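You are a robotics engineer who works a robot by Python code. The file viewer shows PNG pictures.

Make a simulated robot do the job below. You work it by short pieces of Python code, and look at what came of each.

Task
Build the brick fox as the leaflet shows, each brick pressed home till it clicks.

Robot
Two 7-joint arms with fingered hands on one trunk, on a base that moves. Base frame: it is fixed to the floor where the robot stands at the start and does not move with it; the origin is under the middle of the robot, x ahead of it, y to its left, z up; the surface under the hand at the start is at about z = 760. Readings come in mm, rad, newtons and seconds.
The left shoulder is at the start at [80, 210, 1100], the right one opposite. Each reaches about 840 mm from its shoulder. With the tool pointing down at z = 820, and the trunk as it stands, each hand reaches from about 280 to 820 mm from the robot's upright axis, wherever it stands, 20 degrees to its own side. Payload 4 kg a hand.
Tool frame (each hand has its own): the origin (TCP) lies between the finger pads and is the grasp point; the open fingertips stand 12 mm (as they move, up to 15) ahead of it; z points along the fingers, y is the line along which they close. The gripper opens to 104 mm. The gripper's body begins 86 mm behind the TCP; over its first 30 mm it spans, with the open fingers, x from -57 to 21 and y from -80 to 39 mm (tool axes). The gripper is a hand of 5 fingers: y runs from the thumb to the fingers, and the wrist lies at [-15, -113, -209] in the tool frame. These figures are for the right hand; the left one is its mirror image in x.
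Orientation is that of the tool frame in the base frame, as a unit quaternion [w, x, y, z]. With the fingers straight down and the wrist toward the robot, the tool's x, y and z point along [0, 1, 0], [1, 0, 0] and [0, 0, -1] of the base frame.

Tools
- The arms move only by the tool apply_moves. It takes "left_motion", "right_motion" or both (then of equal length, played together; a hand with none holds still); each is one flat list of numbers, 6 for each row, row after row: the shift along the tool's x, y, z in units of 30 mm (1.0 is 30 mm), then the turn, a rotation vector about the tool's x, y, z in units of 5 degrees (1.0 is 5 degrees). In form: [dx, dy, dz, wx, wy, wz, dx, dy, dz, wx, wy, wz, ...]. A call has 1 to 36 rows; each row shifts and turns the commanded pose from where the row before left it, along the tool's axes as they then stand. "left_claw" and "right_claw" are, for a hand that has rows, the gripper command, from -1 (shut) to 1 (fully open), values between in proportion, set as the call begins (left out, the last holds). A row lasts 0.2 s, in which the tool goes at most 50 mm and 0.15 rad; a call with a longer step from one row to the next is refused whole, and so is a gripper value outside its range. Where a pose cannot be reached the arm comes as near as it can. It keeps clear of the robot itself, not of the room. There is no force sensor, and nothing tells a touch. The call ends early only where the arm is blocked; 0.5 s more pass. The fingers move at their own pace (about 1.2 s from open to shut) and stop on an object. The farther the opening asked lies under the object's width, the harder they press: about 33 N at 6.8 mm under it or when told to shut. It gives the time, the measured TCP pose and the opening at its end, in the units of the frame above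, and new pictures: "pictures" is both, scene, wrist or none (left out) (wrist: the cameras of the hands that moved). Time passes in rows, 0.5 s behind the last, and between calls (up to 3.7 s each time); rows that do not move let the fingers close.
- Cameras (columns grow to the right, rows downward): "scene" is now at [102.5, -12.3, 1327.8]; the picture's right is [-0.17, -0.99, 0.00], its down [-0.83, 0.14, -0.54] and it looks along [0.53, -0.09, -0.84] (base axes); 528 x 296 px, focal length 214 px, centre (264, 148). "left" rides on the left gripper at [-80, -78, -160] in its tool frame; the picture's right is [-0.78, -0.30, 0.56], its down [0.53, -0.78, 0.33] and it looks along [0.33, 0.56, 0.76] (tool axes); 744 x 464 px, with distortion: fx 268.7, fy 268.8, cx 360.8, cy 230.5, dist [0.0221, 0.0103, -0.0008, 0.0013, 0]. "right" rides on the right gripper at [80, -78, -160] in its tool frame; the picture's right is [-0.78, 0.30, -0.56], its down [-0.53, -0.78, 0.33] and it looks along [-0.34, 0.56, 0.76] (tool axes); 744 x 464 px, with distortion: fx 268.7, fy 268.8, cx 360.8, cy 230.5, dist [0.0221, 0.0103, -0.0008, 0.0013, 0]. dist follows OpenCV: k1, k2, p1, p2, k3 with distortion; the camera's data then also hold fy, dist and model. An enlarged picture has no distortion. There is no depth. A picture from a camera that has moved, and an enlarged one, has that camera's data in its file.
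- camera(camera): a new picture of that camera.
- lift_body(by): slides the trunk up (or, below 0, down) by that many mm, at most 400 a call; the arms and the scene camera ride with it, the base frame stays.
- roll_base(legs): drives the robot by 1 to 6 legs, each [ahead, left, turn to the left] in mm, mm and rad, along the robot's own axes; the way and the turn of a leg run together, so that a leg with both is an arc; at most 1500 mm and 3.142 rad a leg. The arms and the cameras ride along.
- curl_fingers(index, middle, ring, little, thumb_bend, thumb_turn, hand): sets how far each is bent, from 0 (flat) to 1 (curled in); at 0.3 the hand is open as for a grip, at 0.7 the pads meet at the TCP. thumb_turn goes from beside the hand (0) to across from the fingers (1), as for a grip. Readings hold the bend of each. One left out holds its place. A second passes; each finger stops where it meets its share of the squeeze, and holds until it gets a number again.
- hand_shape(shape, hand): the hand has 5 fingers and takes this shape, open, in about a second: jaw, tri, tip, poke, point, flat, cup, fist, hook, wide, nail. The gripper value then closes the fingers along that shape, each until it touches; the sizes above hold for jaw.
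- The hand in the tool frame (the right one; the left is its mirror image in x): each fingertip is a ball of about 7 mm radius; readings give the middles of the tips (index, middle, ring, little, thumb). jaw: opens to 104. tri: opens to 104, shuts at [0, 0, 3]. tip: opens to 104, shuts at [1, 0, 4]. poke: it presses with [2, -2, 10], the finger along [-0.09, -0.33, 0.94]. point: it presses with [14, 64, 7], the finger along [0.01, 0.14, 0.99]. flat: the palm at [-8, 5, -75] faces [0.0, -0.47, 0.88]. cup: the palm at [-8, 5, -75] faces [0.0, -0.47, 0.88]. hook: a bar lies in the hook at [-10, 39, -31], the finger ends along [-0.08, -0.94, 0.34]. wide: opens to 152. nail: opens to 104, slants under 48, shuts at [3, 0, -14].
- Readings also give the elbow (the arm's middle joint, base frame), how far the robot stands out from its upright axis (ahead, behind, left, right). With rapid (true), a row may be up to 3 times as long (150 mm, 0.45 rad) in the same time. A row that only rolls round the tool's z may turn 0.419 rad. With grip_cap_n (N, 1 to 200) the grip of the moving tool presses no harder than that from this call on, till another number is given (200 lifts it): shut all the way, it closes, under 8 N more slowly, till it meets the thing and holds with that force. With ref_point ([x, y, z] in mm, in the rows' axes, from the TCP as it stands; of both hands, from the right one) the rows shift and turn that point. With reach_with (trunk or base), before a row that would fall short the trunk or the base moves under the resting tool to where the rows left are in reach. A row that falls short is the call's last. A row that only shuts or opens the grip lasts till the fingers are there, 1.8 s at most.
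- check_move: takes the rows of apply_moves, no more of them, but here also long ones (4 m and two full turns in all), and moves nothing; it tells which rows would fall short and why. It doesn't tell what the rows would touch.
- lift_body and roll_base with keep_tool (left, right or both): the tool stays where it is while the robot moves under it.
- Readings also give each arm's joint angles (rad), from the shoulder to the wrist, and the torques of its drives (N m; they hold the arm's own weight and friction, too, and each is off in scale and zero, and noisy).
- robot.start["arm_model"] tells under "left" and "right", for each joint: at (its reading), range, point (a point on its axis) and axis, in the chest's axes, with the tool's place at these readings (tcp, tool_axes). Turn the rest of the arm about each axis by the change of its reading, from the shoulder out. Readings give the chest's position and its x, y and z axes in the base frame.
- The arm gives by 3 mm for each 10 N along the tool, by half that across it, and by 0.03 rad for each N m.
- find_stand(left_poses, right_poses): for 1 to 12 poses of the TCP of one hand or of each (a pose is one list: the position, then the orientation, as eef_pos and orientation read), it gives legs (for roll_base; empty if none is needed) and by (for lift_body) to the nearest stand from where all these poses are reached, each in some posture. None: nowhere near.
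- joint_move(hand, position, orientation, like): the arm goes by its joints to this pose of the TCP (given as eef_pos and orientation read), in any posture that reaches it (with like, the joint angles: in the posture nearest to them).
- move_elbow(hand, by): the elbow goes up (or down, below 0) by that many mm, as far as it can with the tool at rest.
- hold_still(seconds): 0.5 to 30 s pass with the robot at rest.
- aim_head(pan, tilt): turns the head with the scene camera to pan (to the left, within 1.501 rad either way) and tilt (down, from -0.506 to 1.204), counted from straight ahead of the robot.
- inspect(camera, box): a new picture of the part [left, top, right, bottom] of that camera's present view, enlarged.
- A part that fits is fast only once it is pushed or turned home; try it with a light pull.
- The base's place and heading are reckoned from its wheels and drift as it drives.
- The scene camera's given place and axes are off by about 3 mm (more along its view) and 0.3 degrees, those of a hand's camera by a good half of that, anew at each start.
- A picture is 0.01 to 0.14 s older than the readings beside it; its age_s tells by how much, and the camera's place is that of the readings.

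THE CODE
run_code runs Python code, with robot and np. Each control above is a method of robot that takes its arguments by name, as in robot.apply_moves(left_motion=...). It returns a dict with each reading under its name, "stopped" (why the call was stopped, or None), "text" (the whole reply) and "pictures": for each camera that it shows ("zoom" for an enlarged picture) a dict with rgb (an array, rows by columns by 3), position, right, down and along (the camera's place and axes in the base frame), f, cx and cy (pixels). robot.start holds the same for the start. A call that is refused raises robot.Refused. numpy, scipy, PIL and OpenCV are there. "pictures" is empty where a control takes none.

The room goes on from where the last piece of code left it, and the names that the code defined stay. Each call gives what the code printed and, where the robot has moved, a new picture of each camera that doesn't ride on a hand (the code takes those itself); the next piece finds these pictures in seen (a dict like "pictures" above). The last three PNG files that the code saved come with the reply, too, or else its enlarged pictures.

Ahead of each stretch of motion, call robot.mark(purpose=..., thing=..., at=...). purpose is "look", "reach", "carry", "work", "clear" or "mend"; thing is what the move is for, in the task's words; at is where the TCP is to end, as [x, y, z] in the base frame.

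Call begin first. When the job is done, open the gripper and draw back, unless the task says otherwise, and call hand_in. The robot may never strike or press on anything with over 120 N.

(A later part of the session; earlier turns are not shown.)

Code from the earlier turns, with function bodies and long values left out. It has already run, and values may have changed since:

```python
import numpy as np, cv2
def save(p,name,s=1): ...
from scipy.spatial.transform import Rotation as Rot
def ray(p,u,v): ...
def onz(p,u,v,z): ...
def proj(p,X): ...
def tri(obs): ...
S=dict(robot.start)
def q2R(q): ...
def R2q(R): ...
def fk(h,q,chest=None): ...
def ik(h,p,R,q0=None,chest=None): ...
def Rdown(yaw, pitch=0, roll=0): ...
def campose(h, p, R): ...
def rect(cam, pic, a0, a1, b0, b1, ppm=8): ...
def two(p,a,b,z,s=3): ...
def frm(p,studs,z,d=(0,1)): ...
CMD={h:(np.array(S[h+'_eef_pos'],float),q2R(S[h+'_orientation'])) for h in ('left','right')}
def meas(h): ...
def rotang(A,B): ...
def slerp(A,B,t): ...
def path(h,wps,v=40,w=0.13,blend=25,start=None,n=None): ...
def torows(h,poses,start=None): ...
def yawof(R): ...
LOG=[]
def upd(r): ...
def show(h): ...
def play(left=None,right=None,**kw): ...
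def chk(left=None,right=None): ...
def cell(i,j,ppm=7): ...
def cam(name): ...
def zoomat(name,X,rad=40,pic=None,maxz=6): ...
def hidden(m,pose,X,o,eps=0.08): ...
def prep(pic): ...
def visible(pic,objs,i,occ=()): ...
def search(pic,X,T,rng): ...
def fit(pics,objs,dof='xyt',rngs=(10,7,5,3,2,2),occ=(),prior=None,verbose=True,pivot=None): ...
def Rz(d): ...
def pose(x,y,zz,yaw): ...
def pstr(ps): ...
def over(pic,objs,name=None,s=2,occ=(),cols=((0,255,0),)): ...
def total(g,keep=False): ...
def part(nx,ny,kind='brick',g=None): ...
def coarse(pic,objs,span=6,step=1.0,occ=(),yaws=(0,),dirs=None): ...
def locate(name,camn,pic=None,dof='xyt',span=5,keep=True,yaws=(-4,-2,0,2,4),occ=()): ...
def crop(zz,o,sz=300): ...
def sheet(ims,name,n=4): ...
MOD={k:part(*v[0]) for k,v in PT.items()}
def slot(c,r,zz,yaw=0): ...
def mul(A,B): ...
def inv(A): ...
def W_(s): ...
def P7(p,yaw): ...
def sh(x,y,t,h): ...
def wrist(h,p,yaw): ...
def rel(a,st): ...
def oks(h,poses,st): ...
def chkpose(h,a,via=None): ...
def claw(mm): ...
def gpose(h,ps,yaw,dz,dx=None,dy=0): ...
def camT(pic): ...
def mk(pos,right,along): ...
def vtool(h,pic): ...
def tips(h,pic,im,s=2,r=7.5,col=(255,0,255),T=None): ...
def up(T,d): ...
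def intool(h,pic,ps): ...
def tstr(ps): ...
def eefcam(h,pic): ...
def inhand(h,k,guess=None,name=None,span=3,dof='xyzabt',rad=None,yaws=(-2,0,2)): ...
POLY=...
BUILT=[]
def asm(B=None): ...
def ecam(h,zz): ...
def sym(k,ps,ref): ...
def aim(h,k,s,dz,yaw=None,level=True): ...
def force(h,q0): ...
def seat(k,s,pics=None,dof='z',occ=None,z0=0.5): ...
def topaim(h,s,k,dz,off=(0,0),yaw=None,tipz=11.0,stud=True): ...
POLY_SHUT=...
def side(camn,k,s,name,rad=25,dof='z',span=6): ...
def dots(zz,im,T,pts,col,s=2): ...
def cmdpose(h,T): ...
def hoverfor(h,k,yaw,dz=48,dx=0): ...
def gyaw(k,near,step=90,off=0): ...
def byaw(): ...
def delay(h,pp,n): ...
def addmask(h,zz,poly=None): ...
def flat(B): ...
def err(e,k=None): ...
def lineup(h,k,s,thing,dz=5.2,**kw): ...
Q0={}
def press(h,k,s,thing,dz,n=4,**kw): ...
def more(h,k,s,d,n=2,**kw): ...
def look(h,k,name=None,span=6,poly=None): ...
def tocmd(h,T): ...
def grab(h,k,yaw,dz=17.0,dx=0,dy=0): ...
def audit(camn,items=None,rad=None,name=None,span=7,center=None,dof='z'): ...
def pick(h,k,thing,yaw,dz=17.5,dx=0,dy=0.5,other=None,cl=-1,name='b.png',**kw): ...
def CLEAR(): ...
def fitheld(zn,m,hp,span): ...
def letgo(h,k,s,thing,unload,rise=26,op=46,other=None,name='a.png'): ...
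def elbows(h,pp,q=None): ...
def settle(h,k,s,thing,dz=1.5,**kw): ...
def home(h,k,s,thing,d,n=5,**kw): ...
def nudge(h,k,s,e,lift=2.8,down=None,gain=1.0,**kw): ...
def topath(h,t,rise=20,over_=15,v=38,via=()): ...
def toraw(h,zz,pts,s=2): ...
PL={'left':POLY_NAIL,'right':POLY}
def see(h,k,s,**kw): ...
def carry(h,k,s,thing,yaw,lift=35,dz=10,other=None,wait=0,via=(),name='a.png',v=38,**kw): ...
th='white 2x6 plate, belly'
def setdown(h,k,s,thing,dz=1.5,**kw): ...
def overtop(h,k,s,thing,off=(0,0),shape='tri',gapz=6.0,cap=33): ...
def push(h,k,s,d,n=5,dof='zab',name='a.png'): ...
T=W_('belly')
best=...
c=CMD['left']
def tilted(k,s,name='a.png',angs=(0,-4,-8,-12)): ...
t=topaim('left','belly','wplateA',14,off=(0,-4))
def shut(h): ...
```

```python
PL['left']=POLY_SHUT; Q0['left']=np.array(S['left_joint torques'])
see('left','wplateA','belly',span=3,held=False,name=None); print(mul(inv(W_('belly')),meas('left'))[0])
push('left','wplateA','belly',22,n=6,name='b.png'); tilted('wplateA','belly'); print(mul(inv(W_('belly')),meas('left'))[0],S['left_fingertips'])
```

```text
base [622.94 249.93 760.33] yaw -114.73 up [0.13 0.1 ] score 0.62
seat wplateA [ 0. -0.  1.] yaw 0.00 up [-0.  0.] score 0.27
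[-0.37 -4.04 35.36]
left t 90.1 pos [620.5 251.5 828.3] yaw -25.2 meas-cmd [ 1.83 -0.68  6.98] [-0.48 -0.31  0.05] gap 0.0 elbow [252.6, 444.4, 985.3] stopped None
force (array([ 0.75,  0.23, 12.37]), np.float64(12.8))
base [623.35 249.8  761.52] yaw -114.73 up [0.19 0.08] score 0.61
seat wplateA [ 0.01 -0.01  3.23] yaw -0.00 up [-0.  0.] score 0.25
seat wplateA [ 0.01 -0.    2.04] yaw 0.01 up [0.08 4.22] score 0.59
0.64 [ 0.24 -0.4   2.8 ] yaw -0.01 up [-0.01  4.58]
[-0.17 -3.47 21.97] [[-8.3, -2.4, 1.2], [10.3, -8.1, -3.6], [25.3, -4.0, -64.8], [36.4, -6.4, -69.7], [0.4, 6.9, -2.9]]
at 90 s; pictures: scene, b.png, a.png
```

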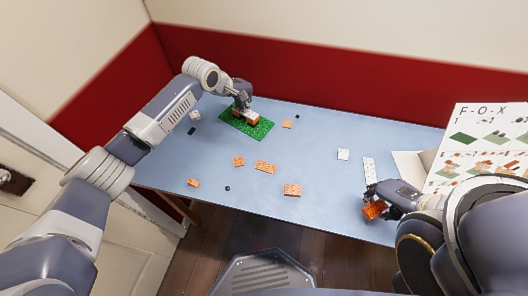

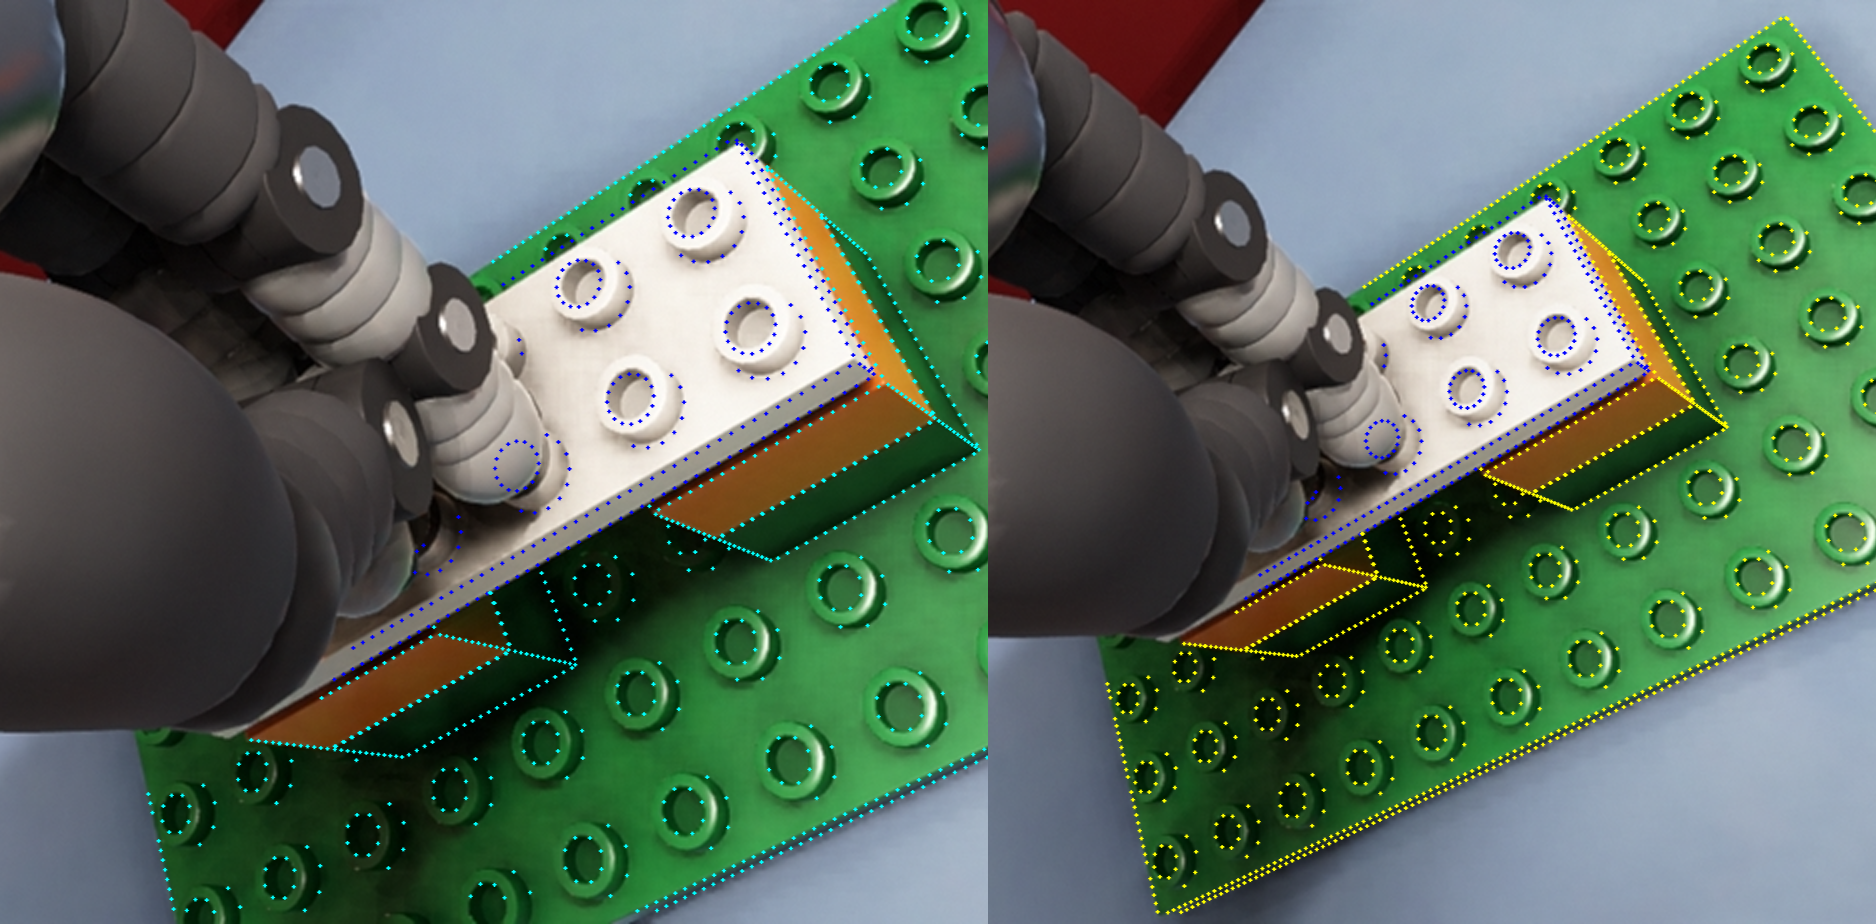

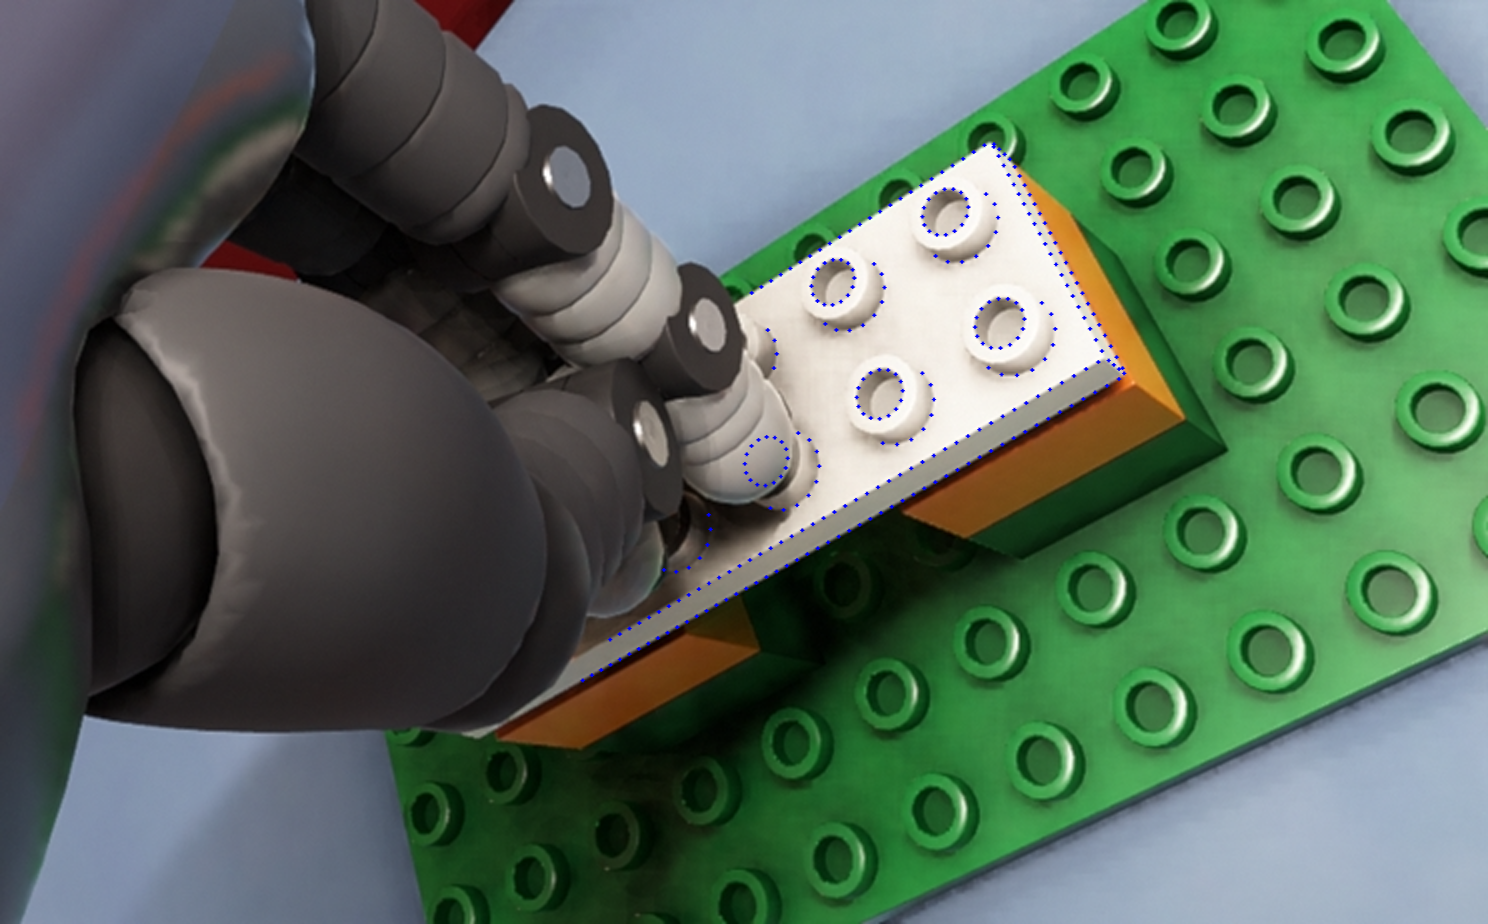

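```python
push('left','wplateA','belly',13,n=4,name='b.png'); tilted('wplateA','belly',angs=(0,-3)); print(mul(inv(W_('belly')),meas('left'))[0],S['left_fingertips'])
```

```text
left t 91.2 pos [622.2 248.9 823.8] yaw -25.2 meas-cmd [ 3.53 -3.28 15.48] [-0.59 -0.78  0.05] gap 0.0 elbow [254.5, 442.8, 982.9] stopped None
force (array([ 0.77, -1.44, 25.67]), np.float64(26.6))
base [623.4  249.64 760.82] yaw -114.72 up [ 0.2  -0.14] score 0.63
seat wplateA [ 0.    0.   -0.14] yaw 0.00 up [ 0. -0.] score 0.46
seat wplateA [-0.  -0.   0.6] yaw 0.00 up [ 0.12 -2.07] score 0.59
0.63 [ 0.21 -0.21  1.05] yaw -0.07 up [-0.13 -1.98]
[ 1.13 -1.04 18.17] [[-7.0, -5.3, -0.4], [10.3, -8.1, -3.6], [25.3, -4.0, -64.8], [36.4, -6.4, -69.7], [0.0, 6.8, -1.7]]
at 91 s; pictures: scene, b.png, a.png
```

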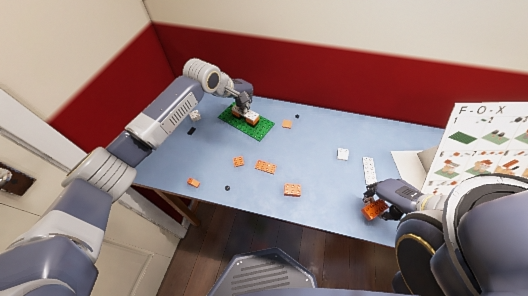

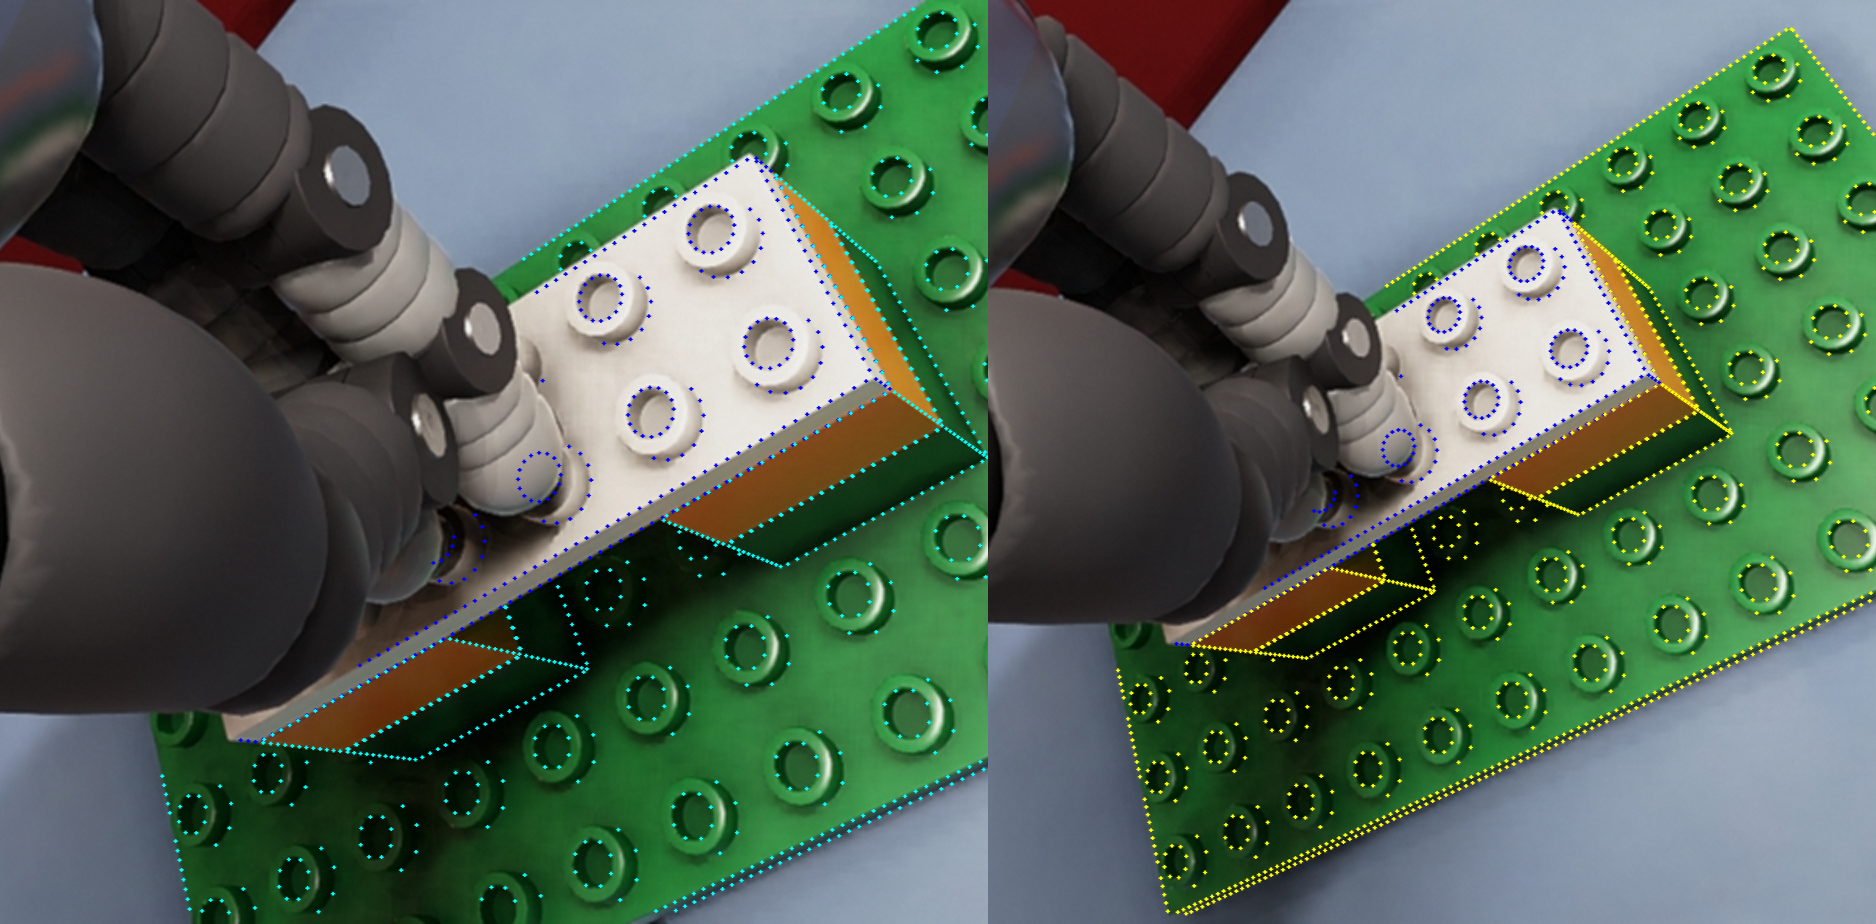

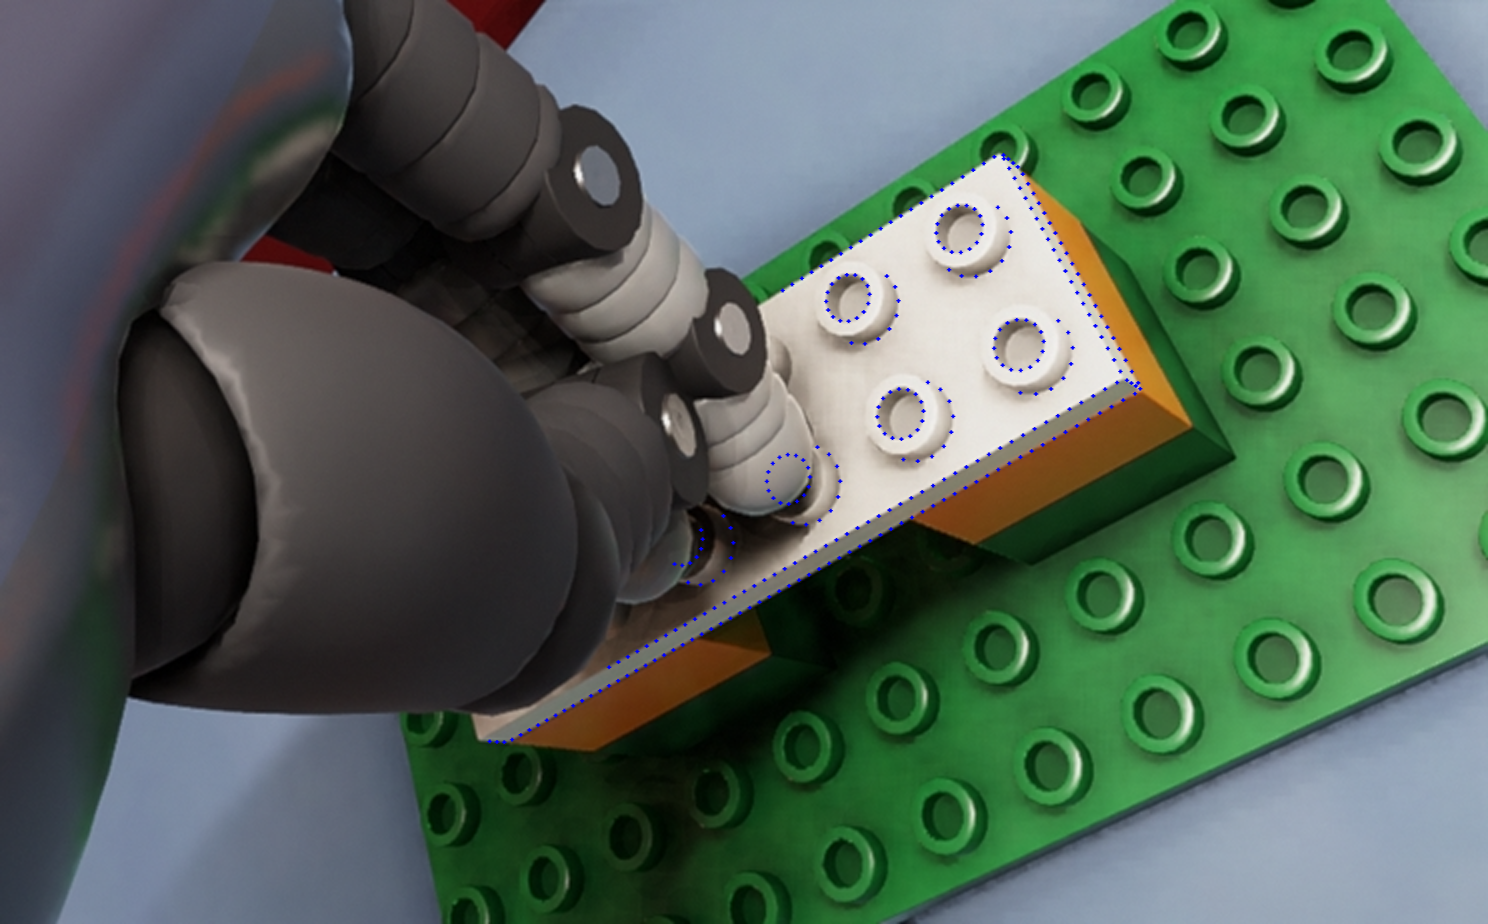

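```python
push('left','wplateA','belly',9,n=3,name='b.png'); tilted('wplateA','belly',angs=(0,)); print(mul(inv(W_('belly')),meas('left'))[0],S['left_fingertips']); audit('scene',[('wplateA','belly')],dof='zab');
```

```text
left t 92.0 pos [623.  248.6 823.3] yaw -25.3 meas-cmd [ 4.33 -3.58 23.98] [-0.73 -1.41 -0.11] gap 0.0 elbow [253.4, 441.5, 980.7] stopped None
force (array([ 3.35, -1.76, 37.1 ]), np.float64(39.7))
base [622.61 251.23 761.93] yaw -114.78 up [ 0.15 -0.02] score 0.64
seat wplateA [-0.    0.   -0.16] yaw 0.00 up [0. 0.] score 0.58
seat wplateA [ 0.   -0.    0.09] yaw 0.00 up [ 0.07 -0.6 ] score 0.61
0.64 [ 0.18 -0.26  0.59] yaw -0.07 up [-0.09 -0.34]
[ 2.27  1.3  16.57] [[-6.0, -5.7, -1.3], [10.3, -8.1, -3.6], [25.3, -4.0, -64.8], [36.4, -6.4, -69.7], [0.8, 6.6, -2.1]]
scene base [625.36 253.05 756.62] yaw -114.67 up [0. 0.] 0.56
seat wplateA [0.   0.   0.17] yaw 0.00 up [ 0.15 -0.63] score 0.48
at 92 s; pictures: scene, b.png, a.png
```

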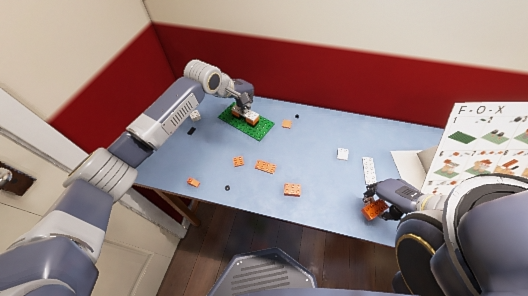

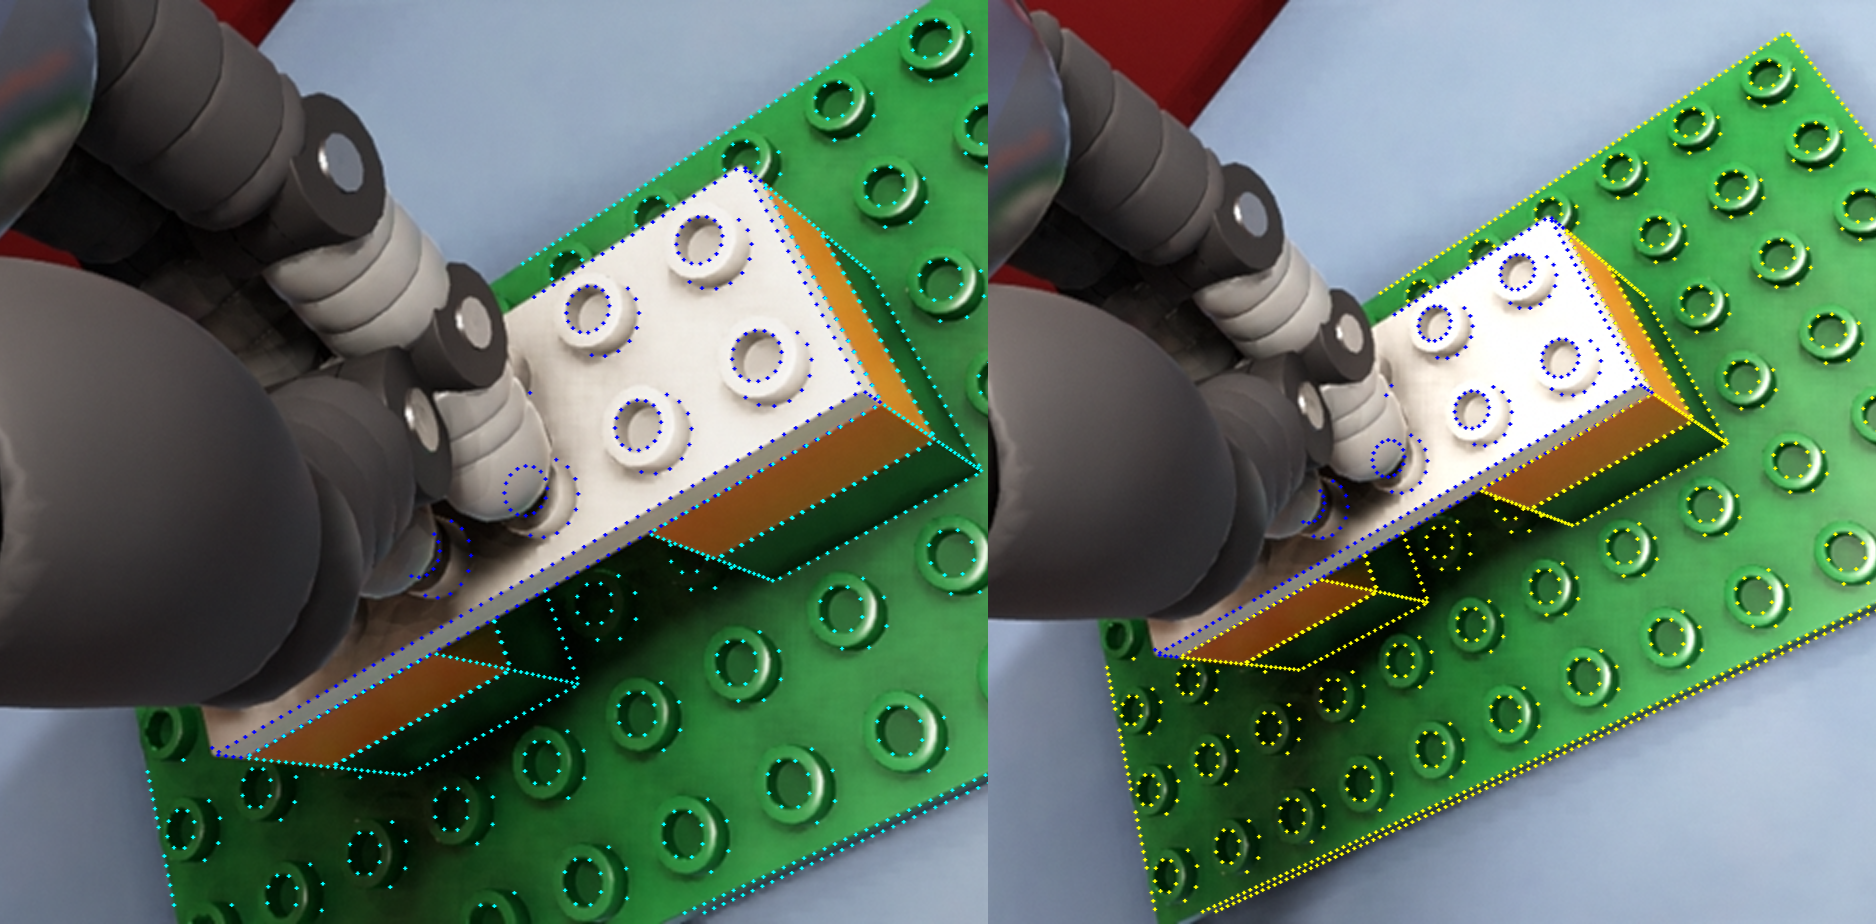

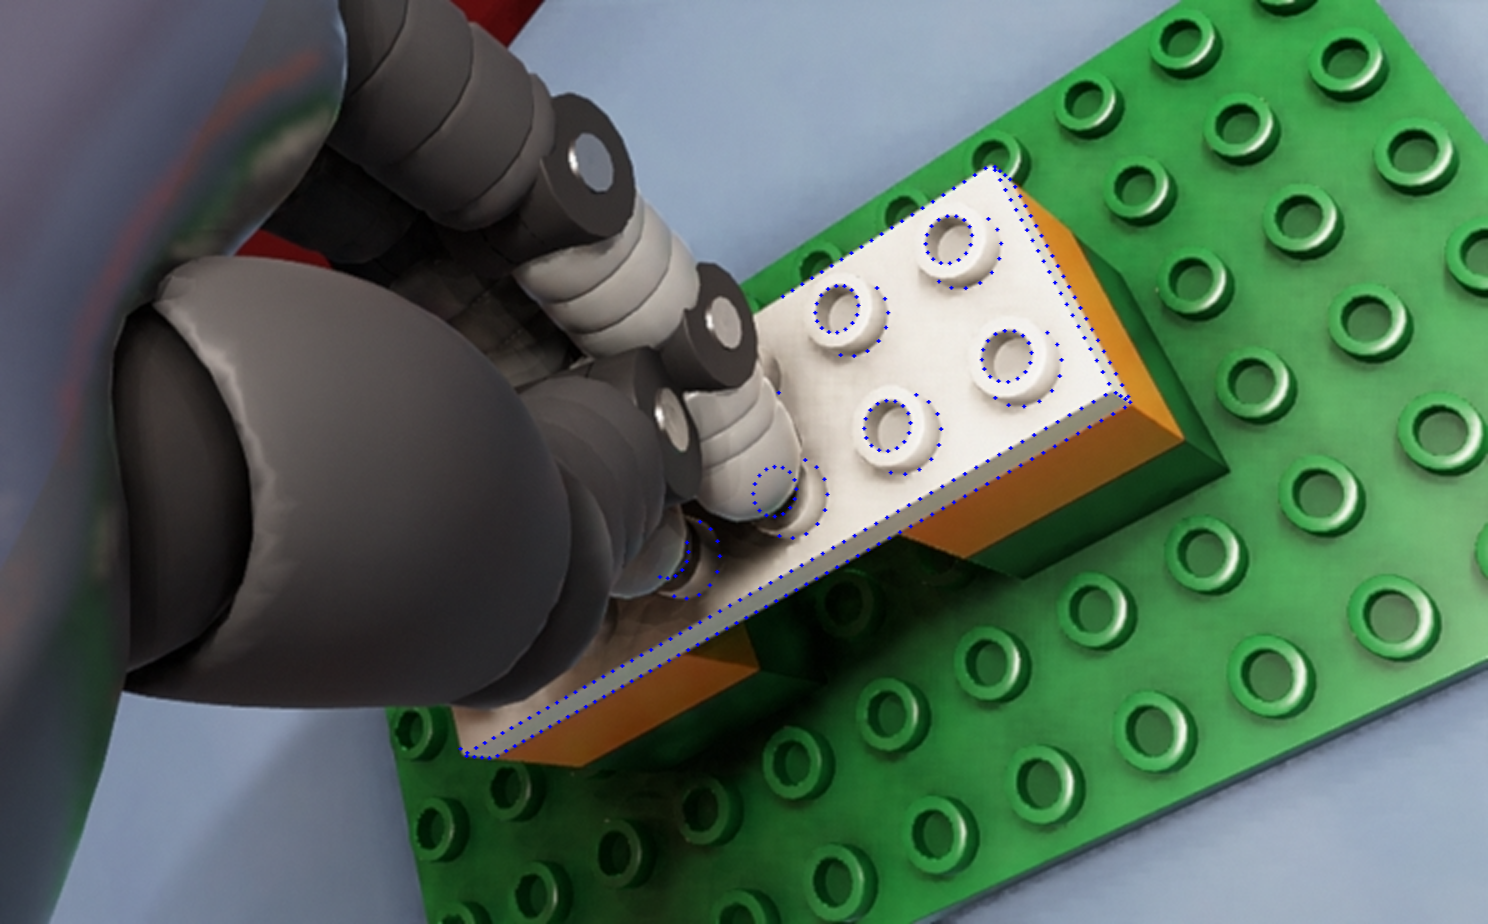

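```python
push('left','wplateA','belly',3,n=2,name=None)
robot.mark(purpose='clear',thing=th,at=[float(x) for x in up(CMD['left'],52)[0]])
play(left=path('left',[up(CMD['left'],52)],n=5))
see('left','wplateA','belly',span=6,held=False); seat('wplateA','belly',dof='zab'); tilted('wplateA','belly',angs=(0,),name='b.png'); audit('scene',[('wplateA','belly')],dof='zab');
```

```text
left t 92.8 pos [623.2 248.4 823.1] yaw -25.3 meas-cmd [ 4.53 -3.78 26.78] [-0.67 -1.51 -0.05] gap 0.0 elbow [253.4, 441.5, 980.7] stopped None
force (array([ 2.93, -2.58, 40.41]), np.float64(43.0))
base [622.57 251.32 761.95] yaw -114.69 up [ 0.15 -0.08] score 0.63
seat wplateA [ 0.    0.   -0.17] yaw 0.00 up [ 0. -0.] score 0.58
seat wplateA [-0.   -0.    0.08] yaw 0.00 up [ 0.08 -0.62] score 0.61
left t 94.3 pos [618.2 254.1 848.8] yaw -25.3 meas-cmd [-0.47  1.92  0.48] [ 0.04  0.16 -0.11] gap 0.0 elbow [257.3, 446.6, 996.3] stopped None
base [621.97 251.31 761.68] yaw -114.86 up [ 0.22 -0.05] score 0.63
seat wplateA [-0.    0.   -0.06] yaw 0.00 up [-0. -0.] score 0.57
seat wplateA [ 0.   -0.    0.19] yaw 0.00 up [ 0.11 -0.66] score 0.62
0.64 [ 0.13 -0.19  0.54] yaw -0.05 up [-0.07 -0.39]
scene base [625.34 253.1  756.59] yaw -114.65 up [0. 0.] 0.58
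seat wplateA [0.   0.   0.28] yaw 0.00 up [ 0.16 -0.57] score 0.55
at 94 s; pictures: scene, a.png, b.png
```

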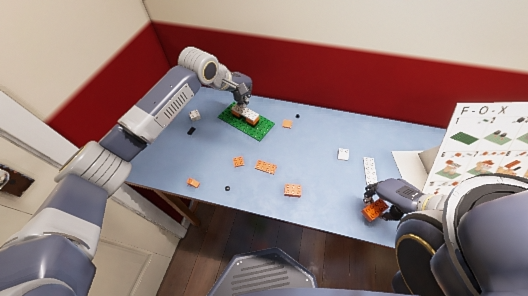

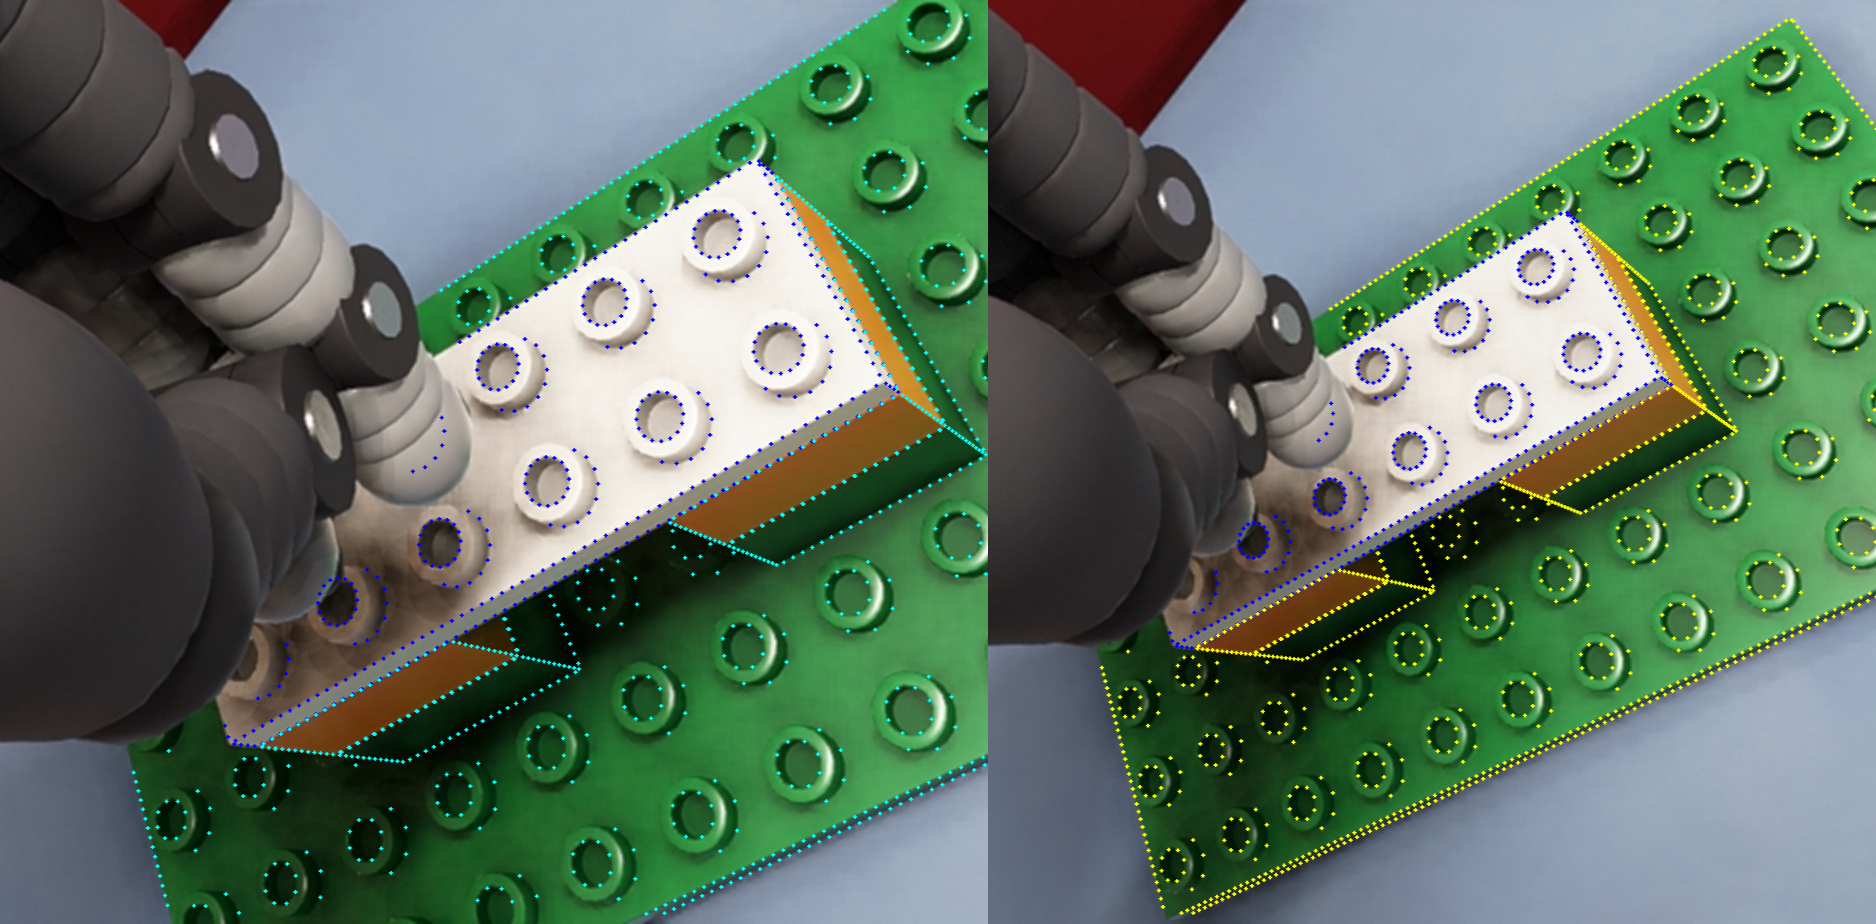

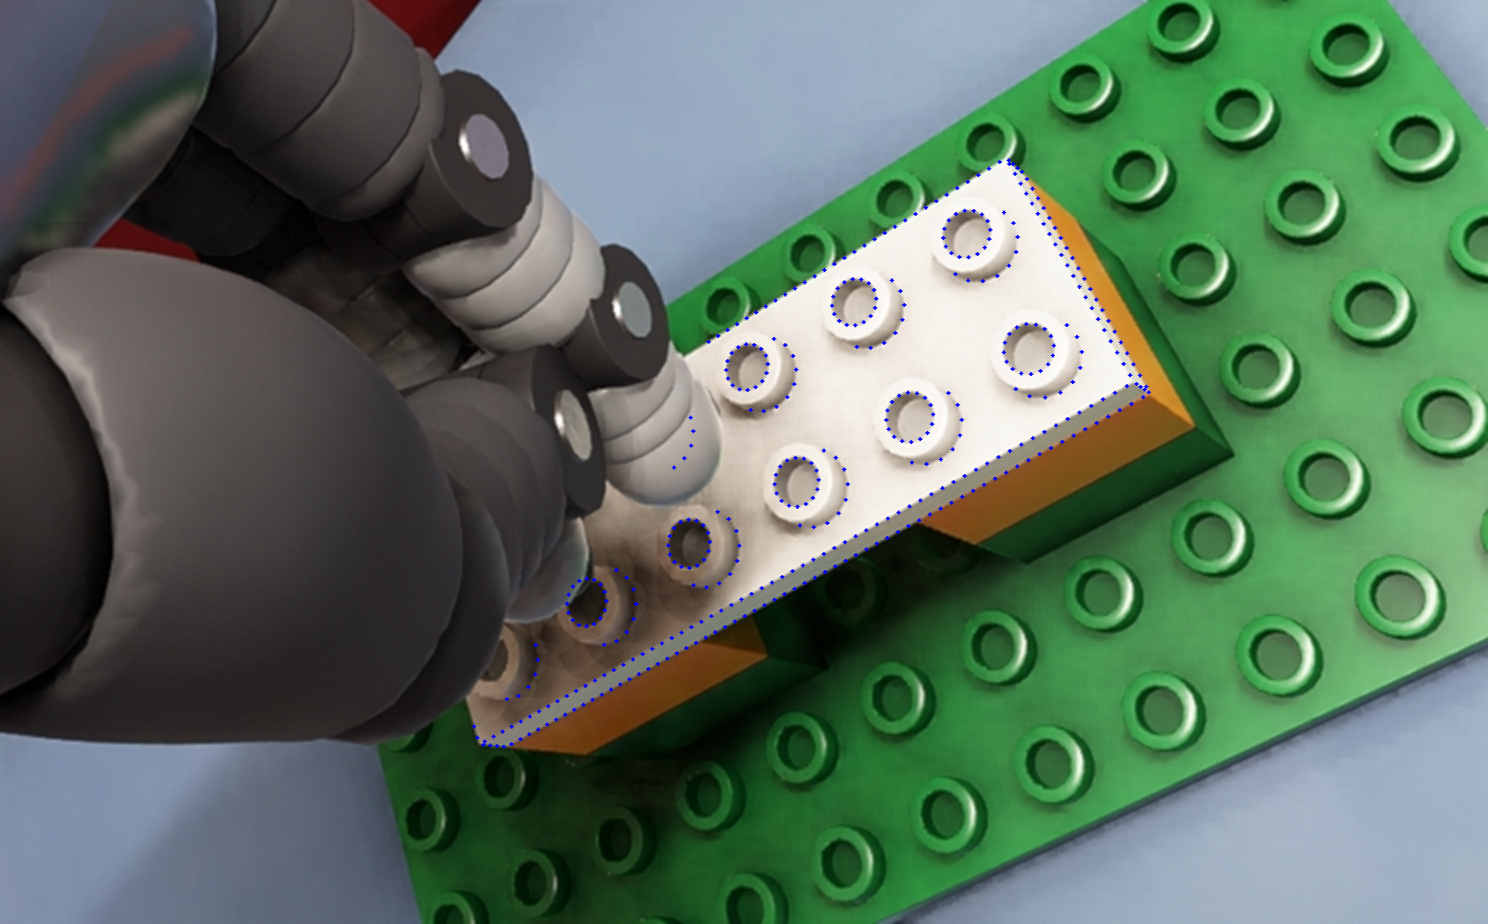

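```python
BUILT.append(('wplateA','belly')); PL['left']=POLY
tl=hoverfor('left','white22',gyaw('white22',40),dz=46); pl_=path('left',[(np.r_[tl[0][:2]*0.6+CMD['left'][0][:2]*0.4,842],slerp(CMD['left'][1],tl[1],0.6)),tl],v=34,blend=20)
r=chk(left=pl_)
def waitopen(h,mm):
    for i in range(3):
        f=np.array(S[h+'_fingertips']); n=2 if S[h+'_shape']=='tri' else 1
        if abs(S[h+'_finger_gap']-mm)<5 and np.ptp(f[:n,1])<3.5: return True
        play(**{h:[CMD[h]],h+'_claw':claw(mm)}); print(S[h+'_fingertips'])
    return False
if 'short' not in r['text']:
    th='white 2x2 brick'; robot.mark(purpose='reach',thing=th,at=[float(x) for x in tl[0]]); play(left=pl_,left_claw=claw(48),grip_cap_n=200); print(S['left_fingertips'])
    if waitopen('left',48) and pick('left','white22',th,40,dz=15.0,dx=0.5,dy=1.0): print('held',S['left_fingertips'])
```

```text
every row is in reach
left fingertips at the last pose, as now bent (base frame): [[609.0, 432.0, 804.0], [594.0, 442.0, 809.0], [588.0, 456.0, 871.0], [579.0, 464.0, 876.0], [612.0, 444.0, 809.0]]
left t 96.8 pos [606.6 441.1 806.6] yaw 39.9 meas-cmd [0.84 1.84 0.6 ] [-0.06  0.15  0.06] gap 47.3 elbow [228.3, 466.2, 969.1] stopped None
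[[-8.3, 30.8, 3.8], [8.7, 30.5, 4.0], [25.2, -6.7, -54.6], [35.8, -9.7, -61.4], [-0.1, -31.9, 2.7]]
left white22 [606.87 438.3  761.54] yaw 130.28 up [0. 0.] moved 1.5 score 0.61
left t 97.8 pos [607.4 437.9 776.2] yaw 40.3 meas-cmd [0.93 0.41 0.26] [-0.   -0.    0.09] gap 47.3 elbow [223.1, 456.3, 957.9] stopped None
left white22 [606.61 437.67 762.43] yaw 130.21 up [0. 0.] moved 0.7 score 0.61
 before closing [ 0.35 -0.79 13.76] yaw 0.10 up [-0.06  0.15]
left t 99.1 pos [607.5 438.  776.5] yaw 40.3 meas-cmd [1.03 0.51 0.56] [-0.   -0.    0.09] gap 25.3 elbow [221.9, 458.5, 958.7] stopped None
left white22 in tool [ 0.38 -2.53 13.51] yaw -1.35 up [-0.61  0.61] score 0.54
held [[-9.1, 18.8, 4.2], [8.5, 19.7, 3.4], [25.1, -7.2, -57.0], [36.3, -7.4, -63.6], [0.0, -22.4, 3.2]]
at 99 s; pictures: scene, b.png
```

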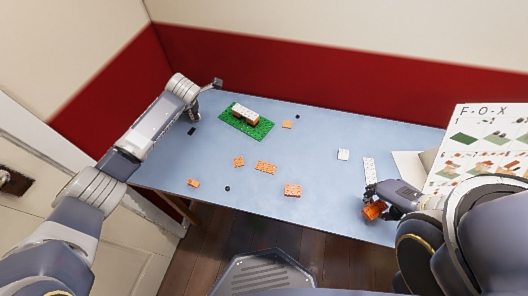

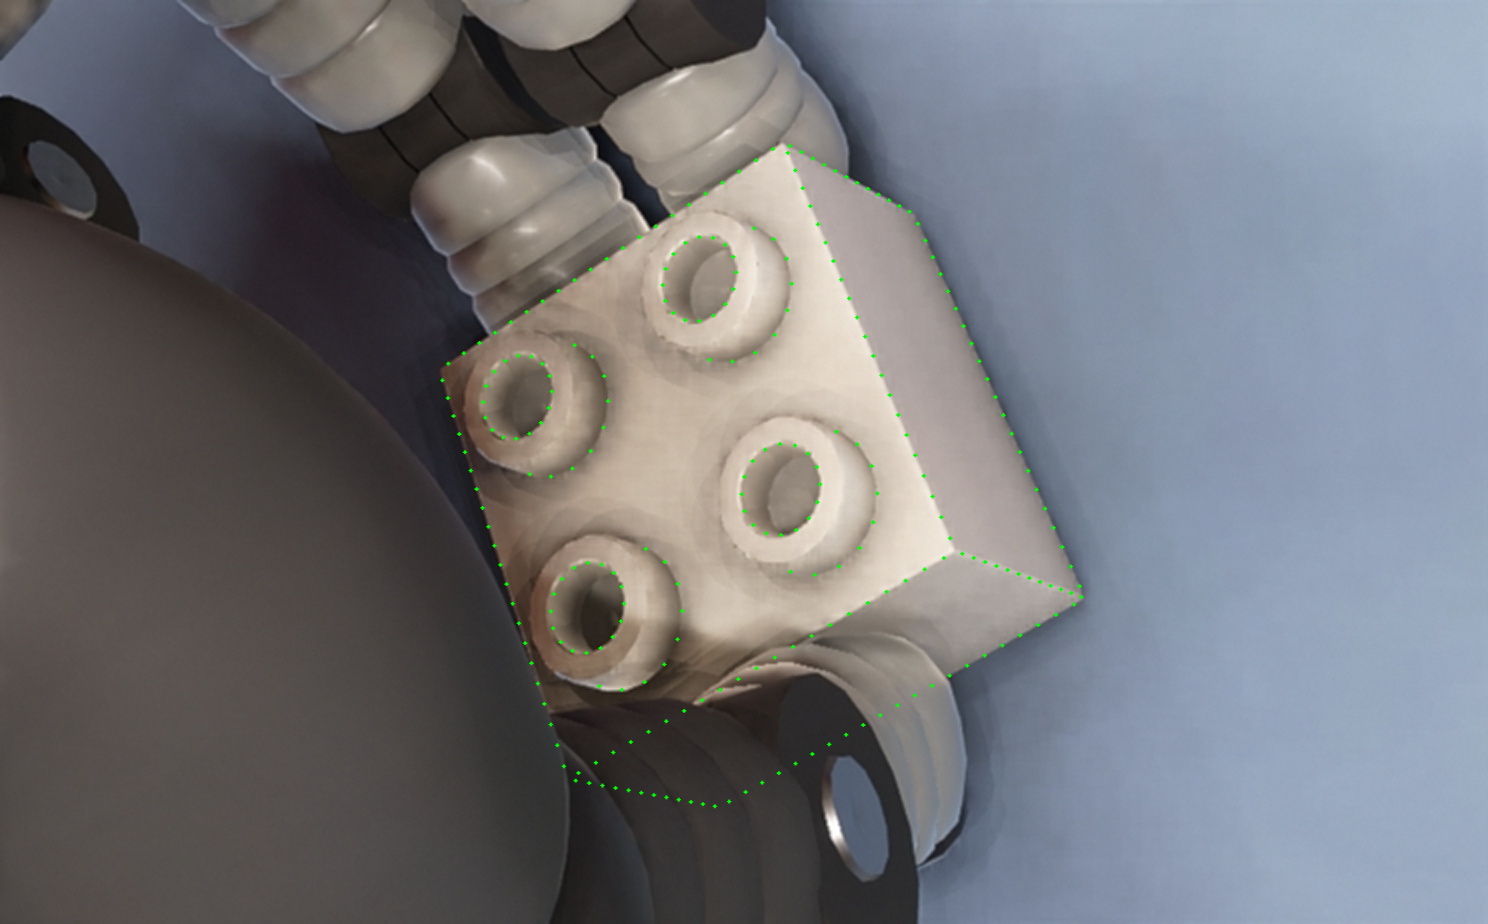

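```python
audit('scene',dof='zab',rad=55)
def place(h,k,s,thing,e,depth=15,tol=0.6):
    """from the hover: line up, set on the studs, press"""
    if e is None: return None
    if err(e,k)>1.6: e=lineup(h,k,s,thing,dz=5.5)
    if see.hs<0.3 or see.bs<0.42 or err(e,k)>2.5: print('CHECK'); return e
    e=setdown(h,k,s,thing,dz=1.5)
    if err(e,k)>tol and e[0][2]>3.0 and see.hs>0.3 and see.bs>0.42 and err(e,k)<2.5: e=nudge(h,k,s,e,down=3.3)
    if err(e,k)<=tol and e[0][2]<4.5 and see.hs>0.3 and depth: e=home(h,k,s,thing,depth); print('PRESSED')
    return e
th='white 2x2 brick, chest'
e=carry('left','white22','chest',th,byaw()+90,lift=40,dz=9); e=place('left','white22','chest',th,e,depth=18)
```

```text
scene base [625.33 253.15 756.68] yaw -114.66 up [0. 0.] 0.65
seat blackB [0.   0.   0.46] yaw 0.00 up [ 0.34 -0.46] score 0.78
seat blackA [0.   0.   0.39] yaw -0.00 up [-0.02 -0.5 ] score 0.64
seat orangeA [ 0.    0.   -0.33] yaw 0.00 up [-1.12  0.21] score 0.79
seat orangeB [ 0.    0.   -0.28] yaw 0.00 up [-0.3   0.44] score 0.82
seat wplateA [0.   0.   0.21] yaw 0.00 up [ 0.06 -0.82] score 0.61
every row is in reach
left fingertips at the last pose, as now bent (base frame): [[624.0, 204.0, 831.0], [632.0, 220.0, 831.0], [616.0, 247.0, 891.0], [620.0, 257.0, 898.0], [591.0, 230.0, 832.0]]
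left t 101.9 pos [611.  222.7 835.4] yaw -26.4 meas-cmd [1.2  2.27 0.52] [-0.   -0.01 -0.1 ] gap 19.0 elbow [261.6, 435.2, 986.7] stopped None
base [622.65 251.08 760.91] yaw -114.77 up [0.32 0.07] score 0.57
white22 in tool [-3.   -2.91 13.68] yaw -1.03 up [ 0.85 -0.31] score 0.61
white22 rel. to slot [ 1.94 -1.87  9.51] yaw -0.62 up [-1.32 -0.93]
left t 102.6 pos [613.  221.5 831.1] yaw -26.0 meas-cmd [0.66 0.44 0.23] [ 0.11  0.22 -0.28] gap 19.9 elbow [265.8, 435.0, 989.8] stopped None
base [622.36 250.39 761.34] yaw -114.89 up [ 0.35 -0.08] score 0.55
white22 in tool [-2.86 -2.86 13.63] yaw -2.00 up [ 0.57 -0.3 ] score 0.61
white22 rel. to slot [0.87 0.22 4.9 ] yaw 0.91 up [0.16 0.17]
left t 103.4 pos [613.  221.8 830.4] yaw -26.7 meas-cmd [ 0.51 -0.14  2.93] [ 0.1   0.02 -0.04] gap 19.4 elbow [262.9, 432.9, 986.7] stopped None
force (array([0.98, 0.54, 1.92]), np.float64(2.3))
base [622.1  249.53 761.79] yaw -114.68 up [ 0.15 -0.01] score 0.55
white22 in tool [-4.63 -2.42 13.17] yaw -5.56 up [ 0.24 -0.56] score 0.54
white22 rel. to slot [1.46 0.49 4.18] yaw 3.58 up [ 0.36 -0.24]
left t 104.7 pos [614.4 223.6 829.6] yaw -30.3 meas-cmd [1.58 0.4  2.63] [ 0.14  0.19 -0.06] gap 19.3 elbow [263.0, 436.0, 989.7] stopped None
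force (array([-0.11,  0.45,  4.2 ]), np.float64(4.0))
base [625.71 253.05 761.87] yaw -114.63 up [ 0.27 -0.03] score 0.56
white22 in tool [-0.68 -1.61 13.35] yaw -5.08 up [0.23 0.34] score 0.62
white22 rel. to slot [-0.05 -0.06  3.14] yaw -0.54 up [0.45 0.69]
left t 106.1 pos [613.8 222.  824.2] yaw -30.7 meas-cmd [ 0.98 -1.2  15.23] [-0.23 -0.55 -0.47] gap 22.0 elbow [262.4, 433.5, 984.5] stopped None
force (array([-3.05, -0.  , 23.95]), np.float64(22.1))
base [625.59 253.28 761.46] yaw -115.03 up [0.19 0.08] score 0.56
white22 in tool [ 1.16 -2.63 11.48] yaw -5.09 up [0.28 0.06] score 0.49
white22 rel. to slot [-0.05 -0.03 -0.02] yaw -0.55 up [ 0.41 -0.29]
seat white22 [-0.   0.  -0.3] yaw -0.00 up [-0.  0.] score 0.32
PRESSED
at 106 s; pictures: scene, a.png
```

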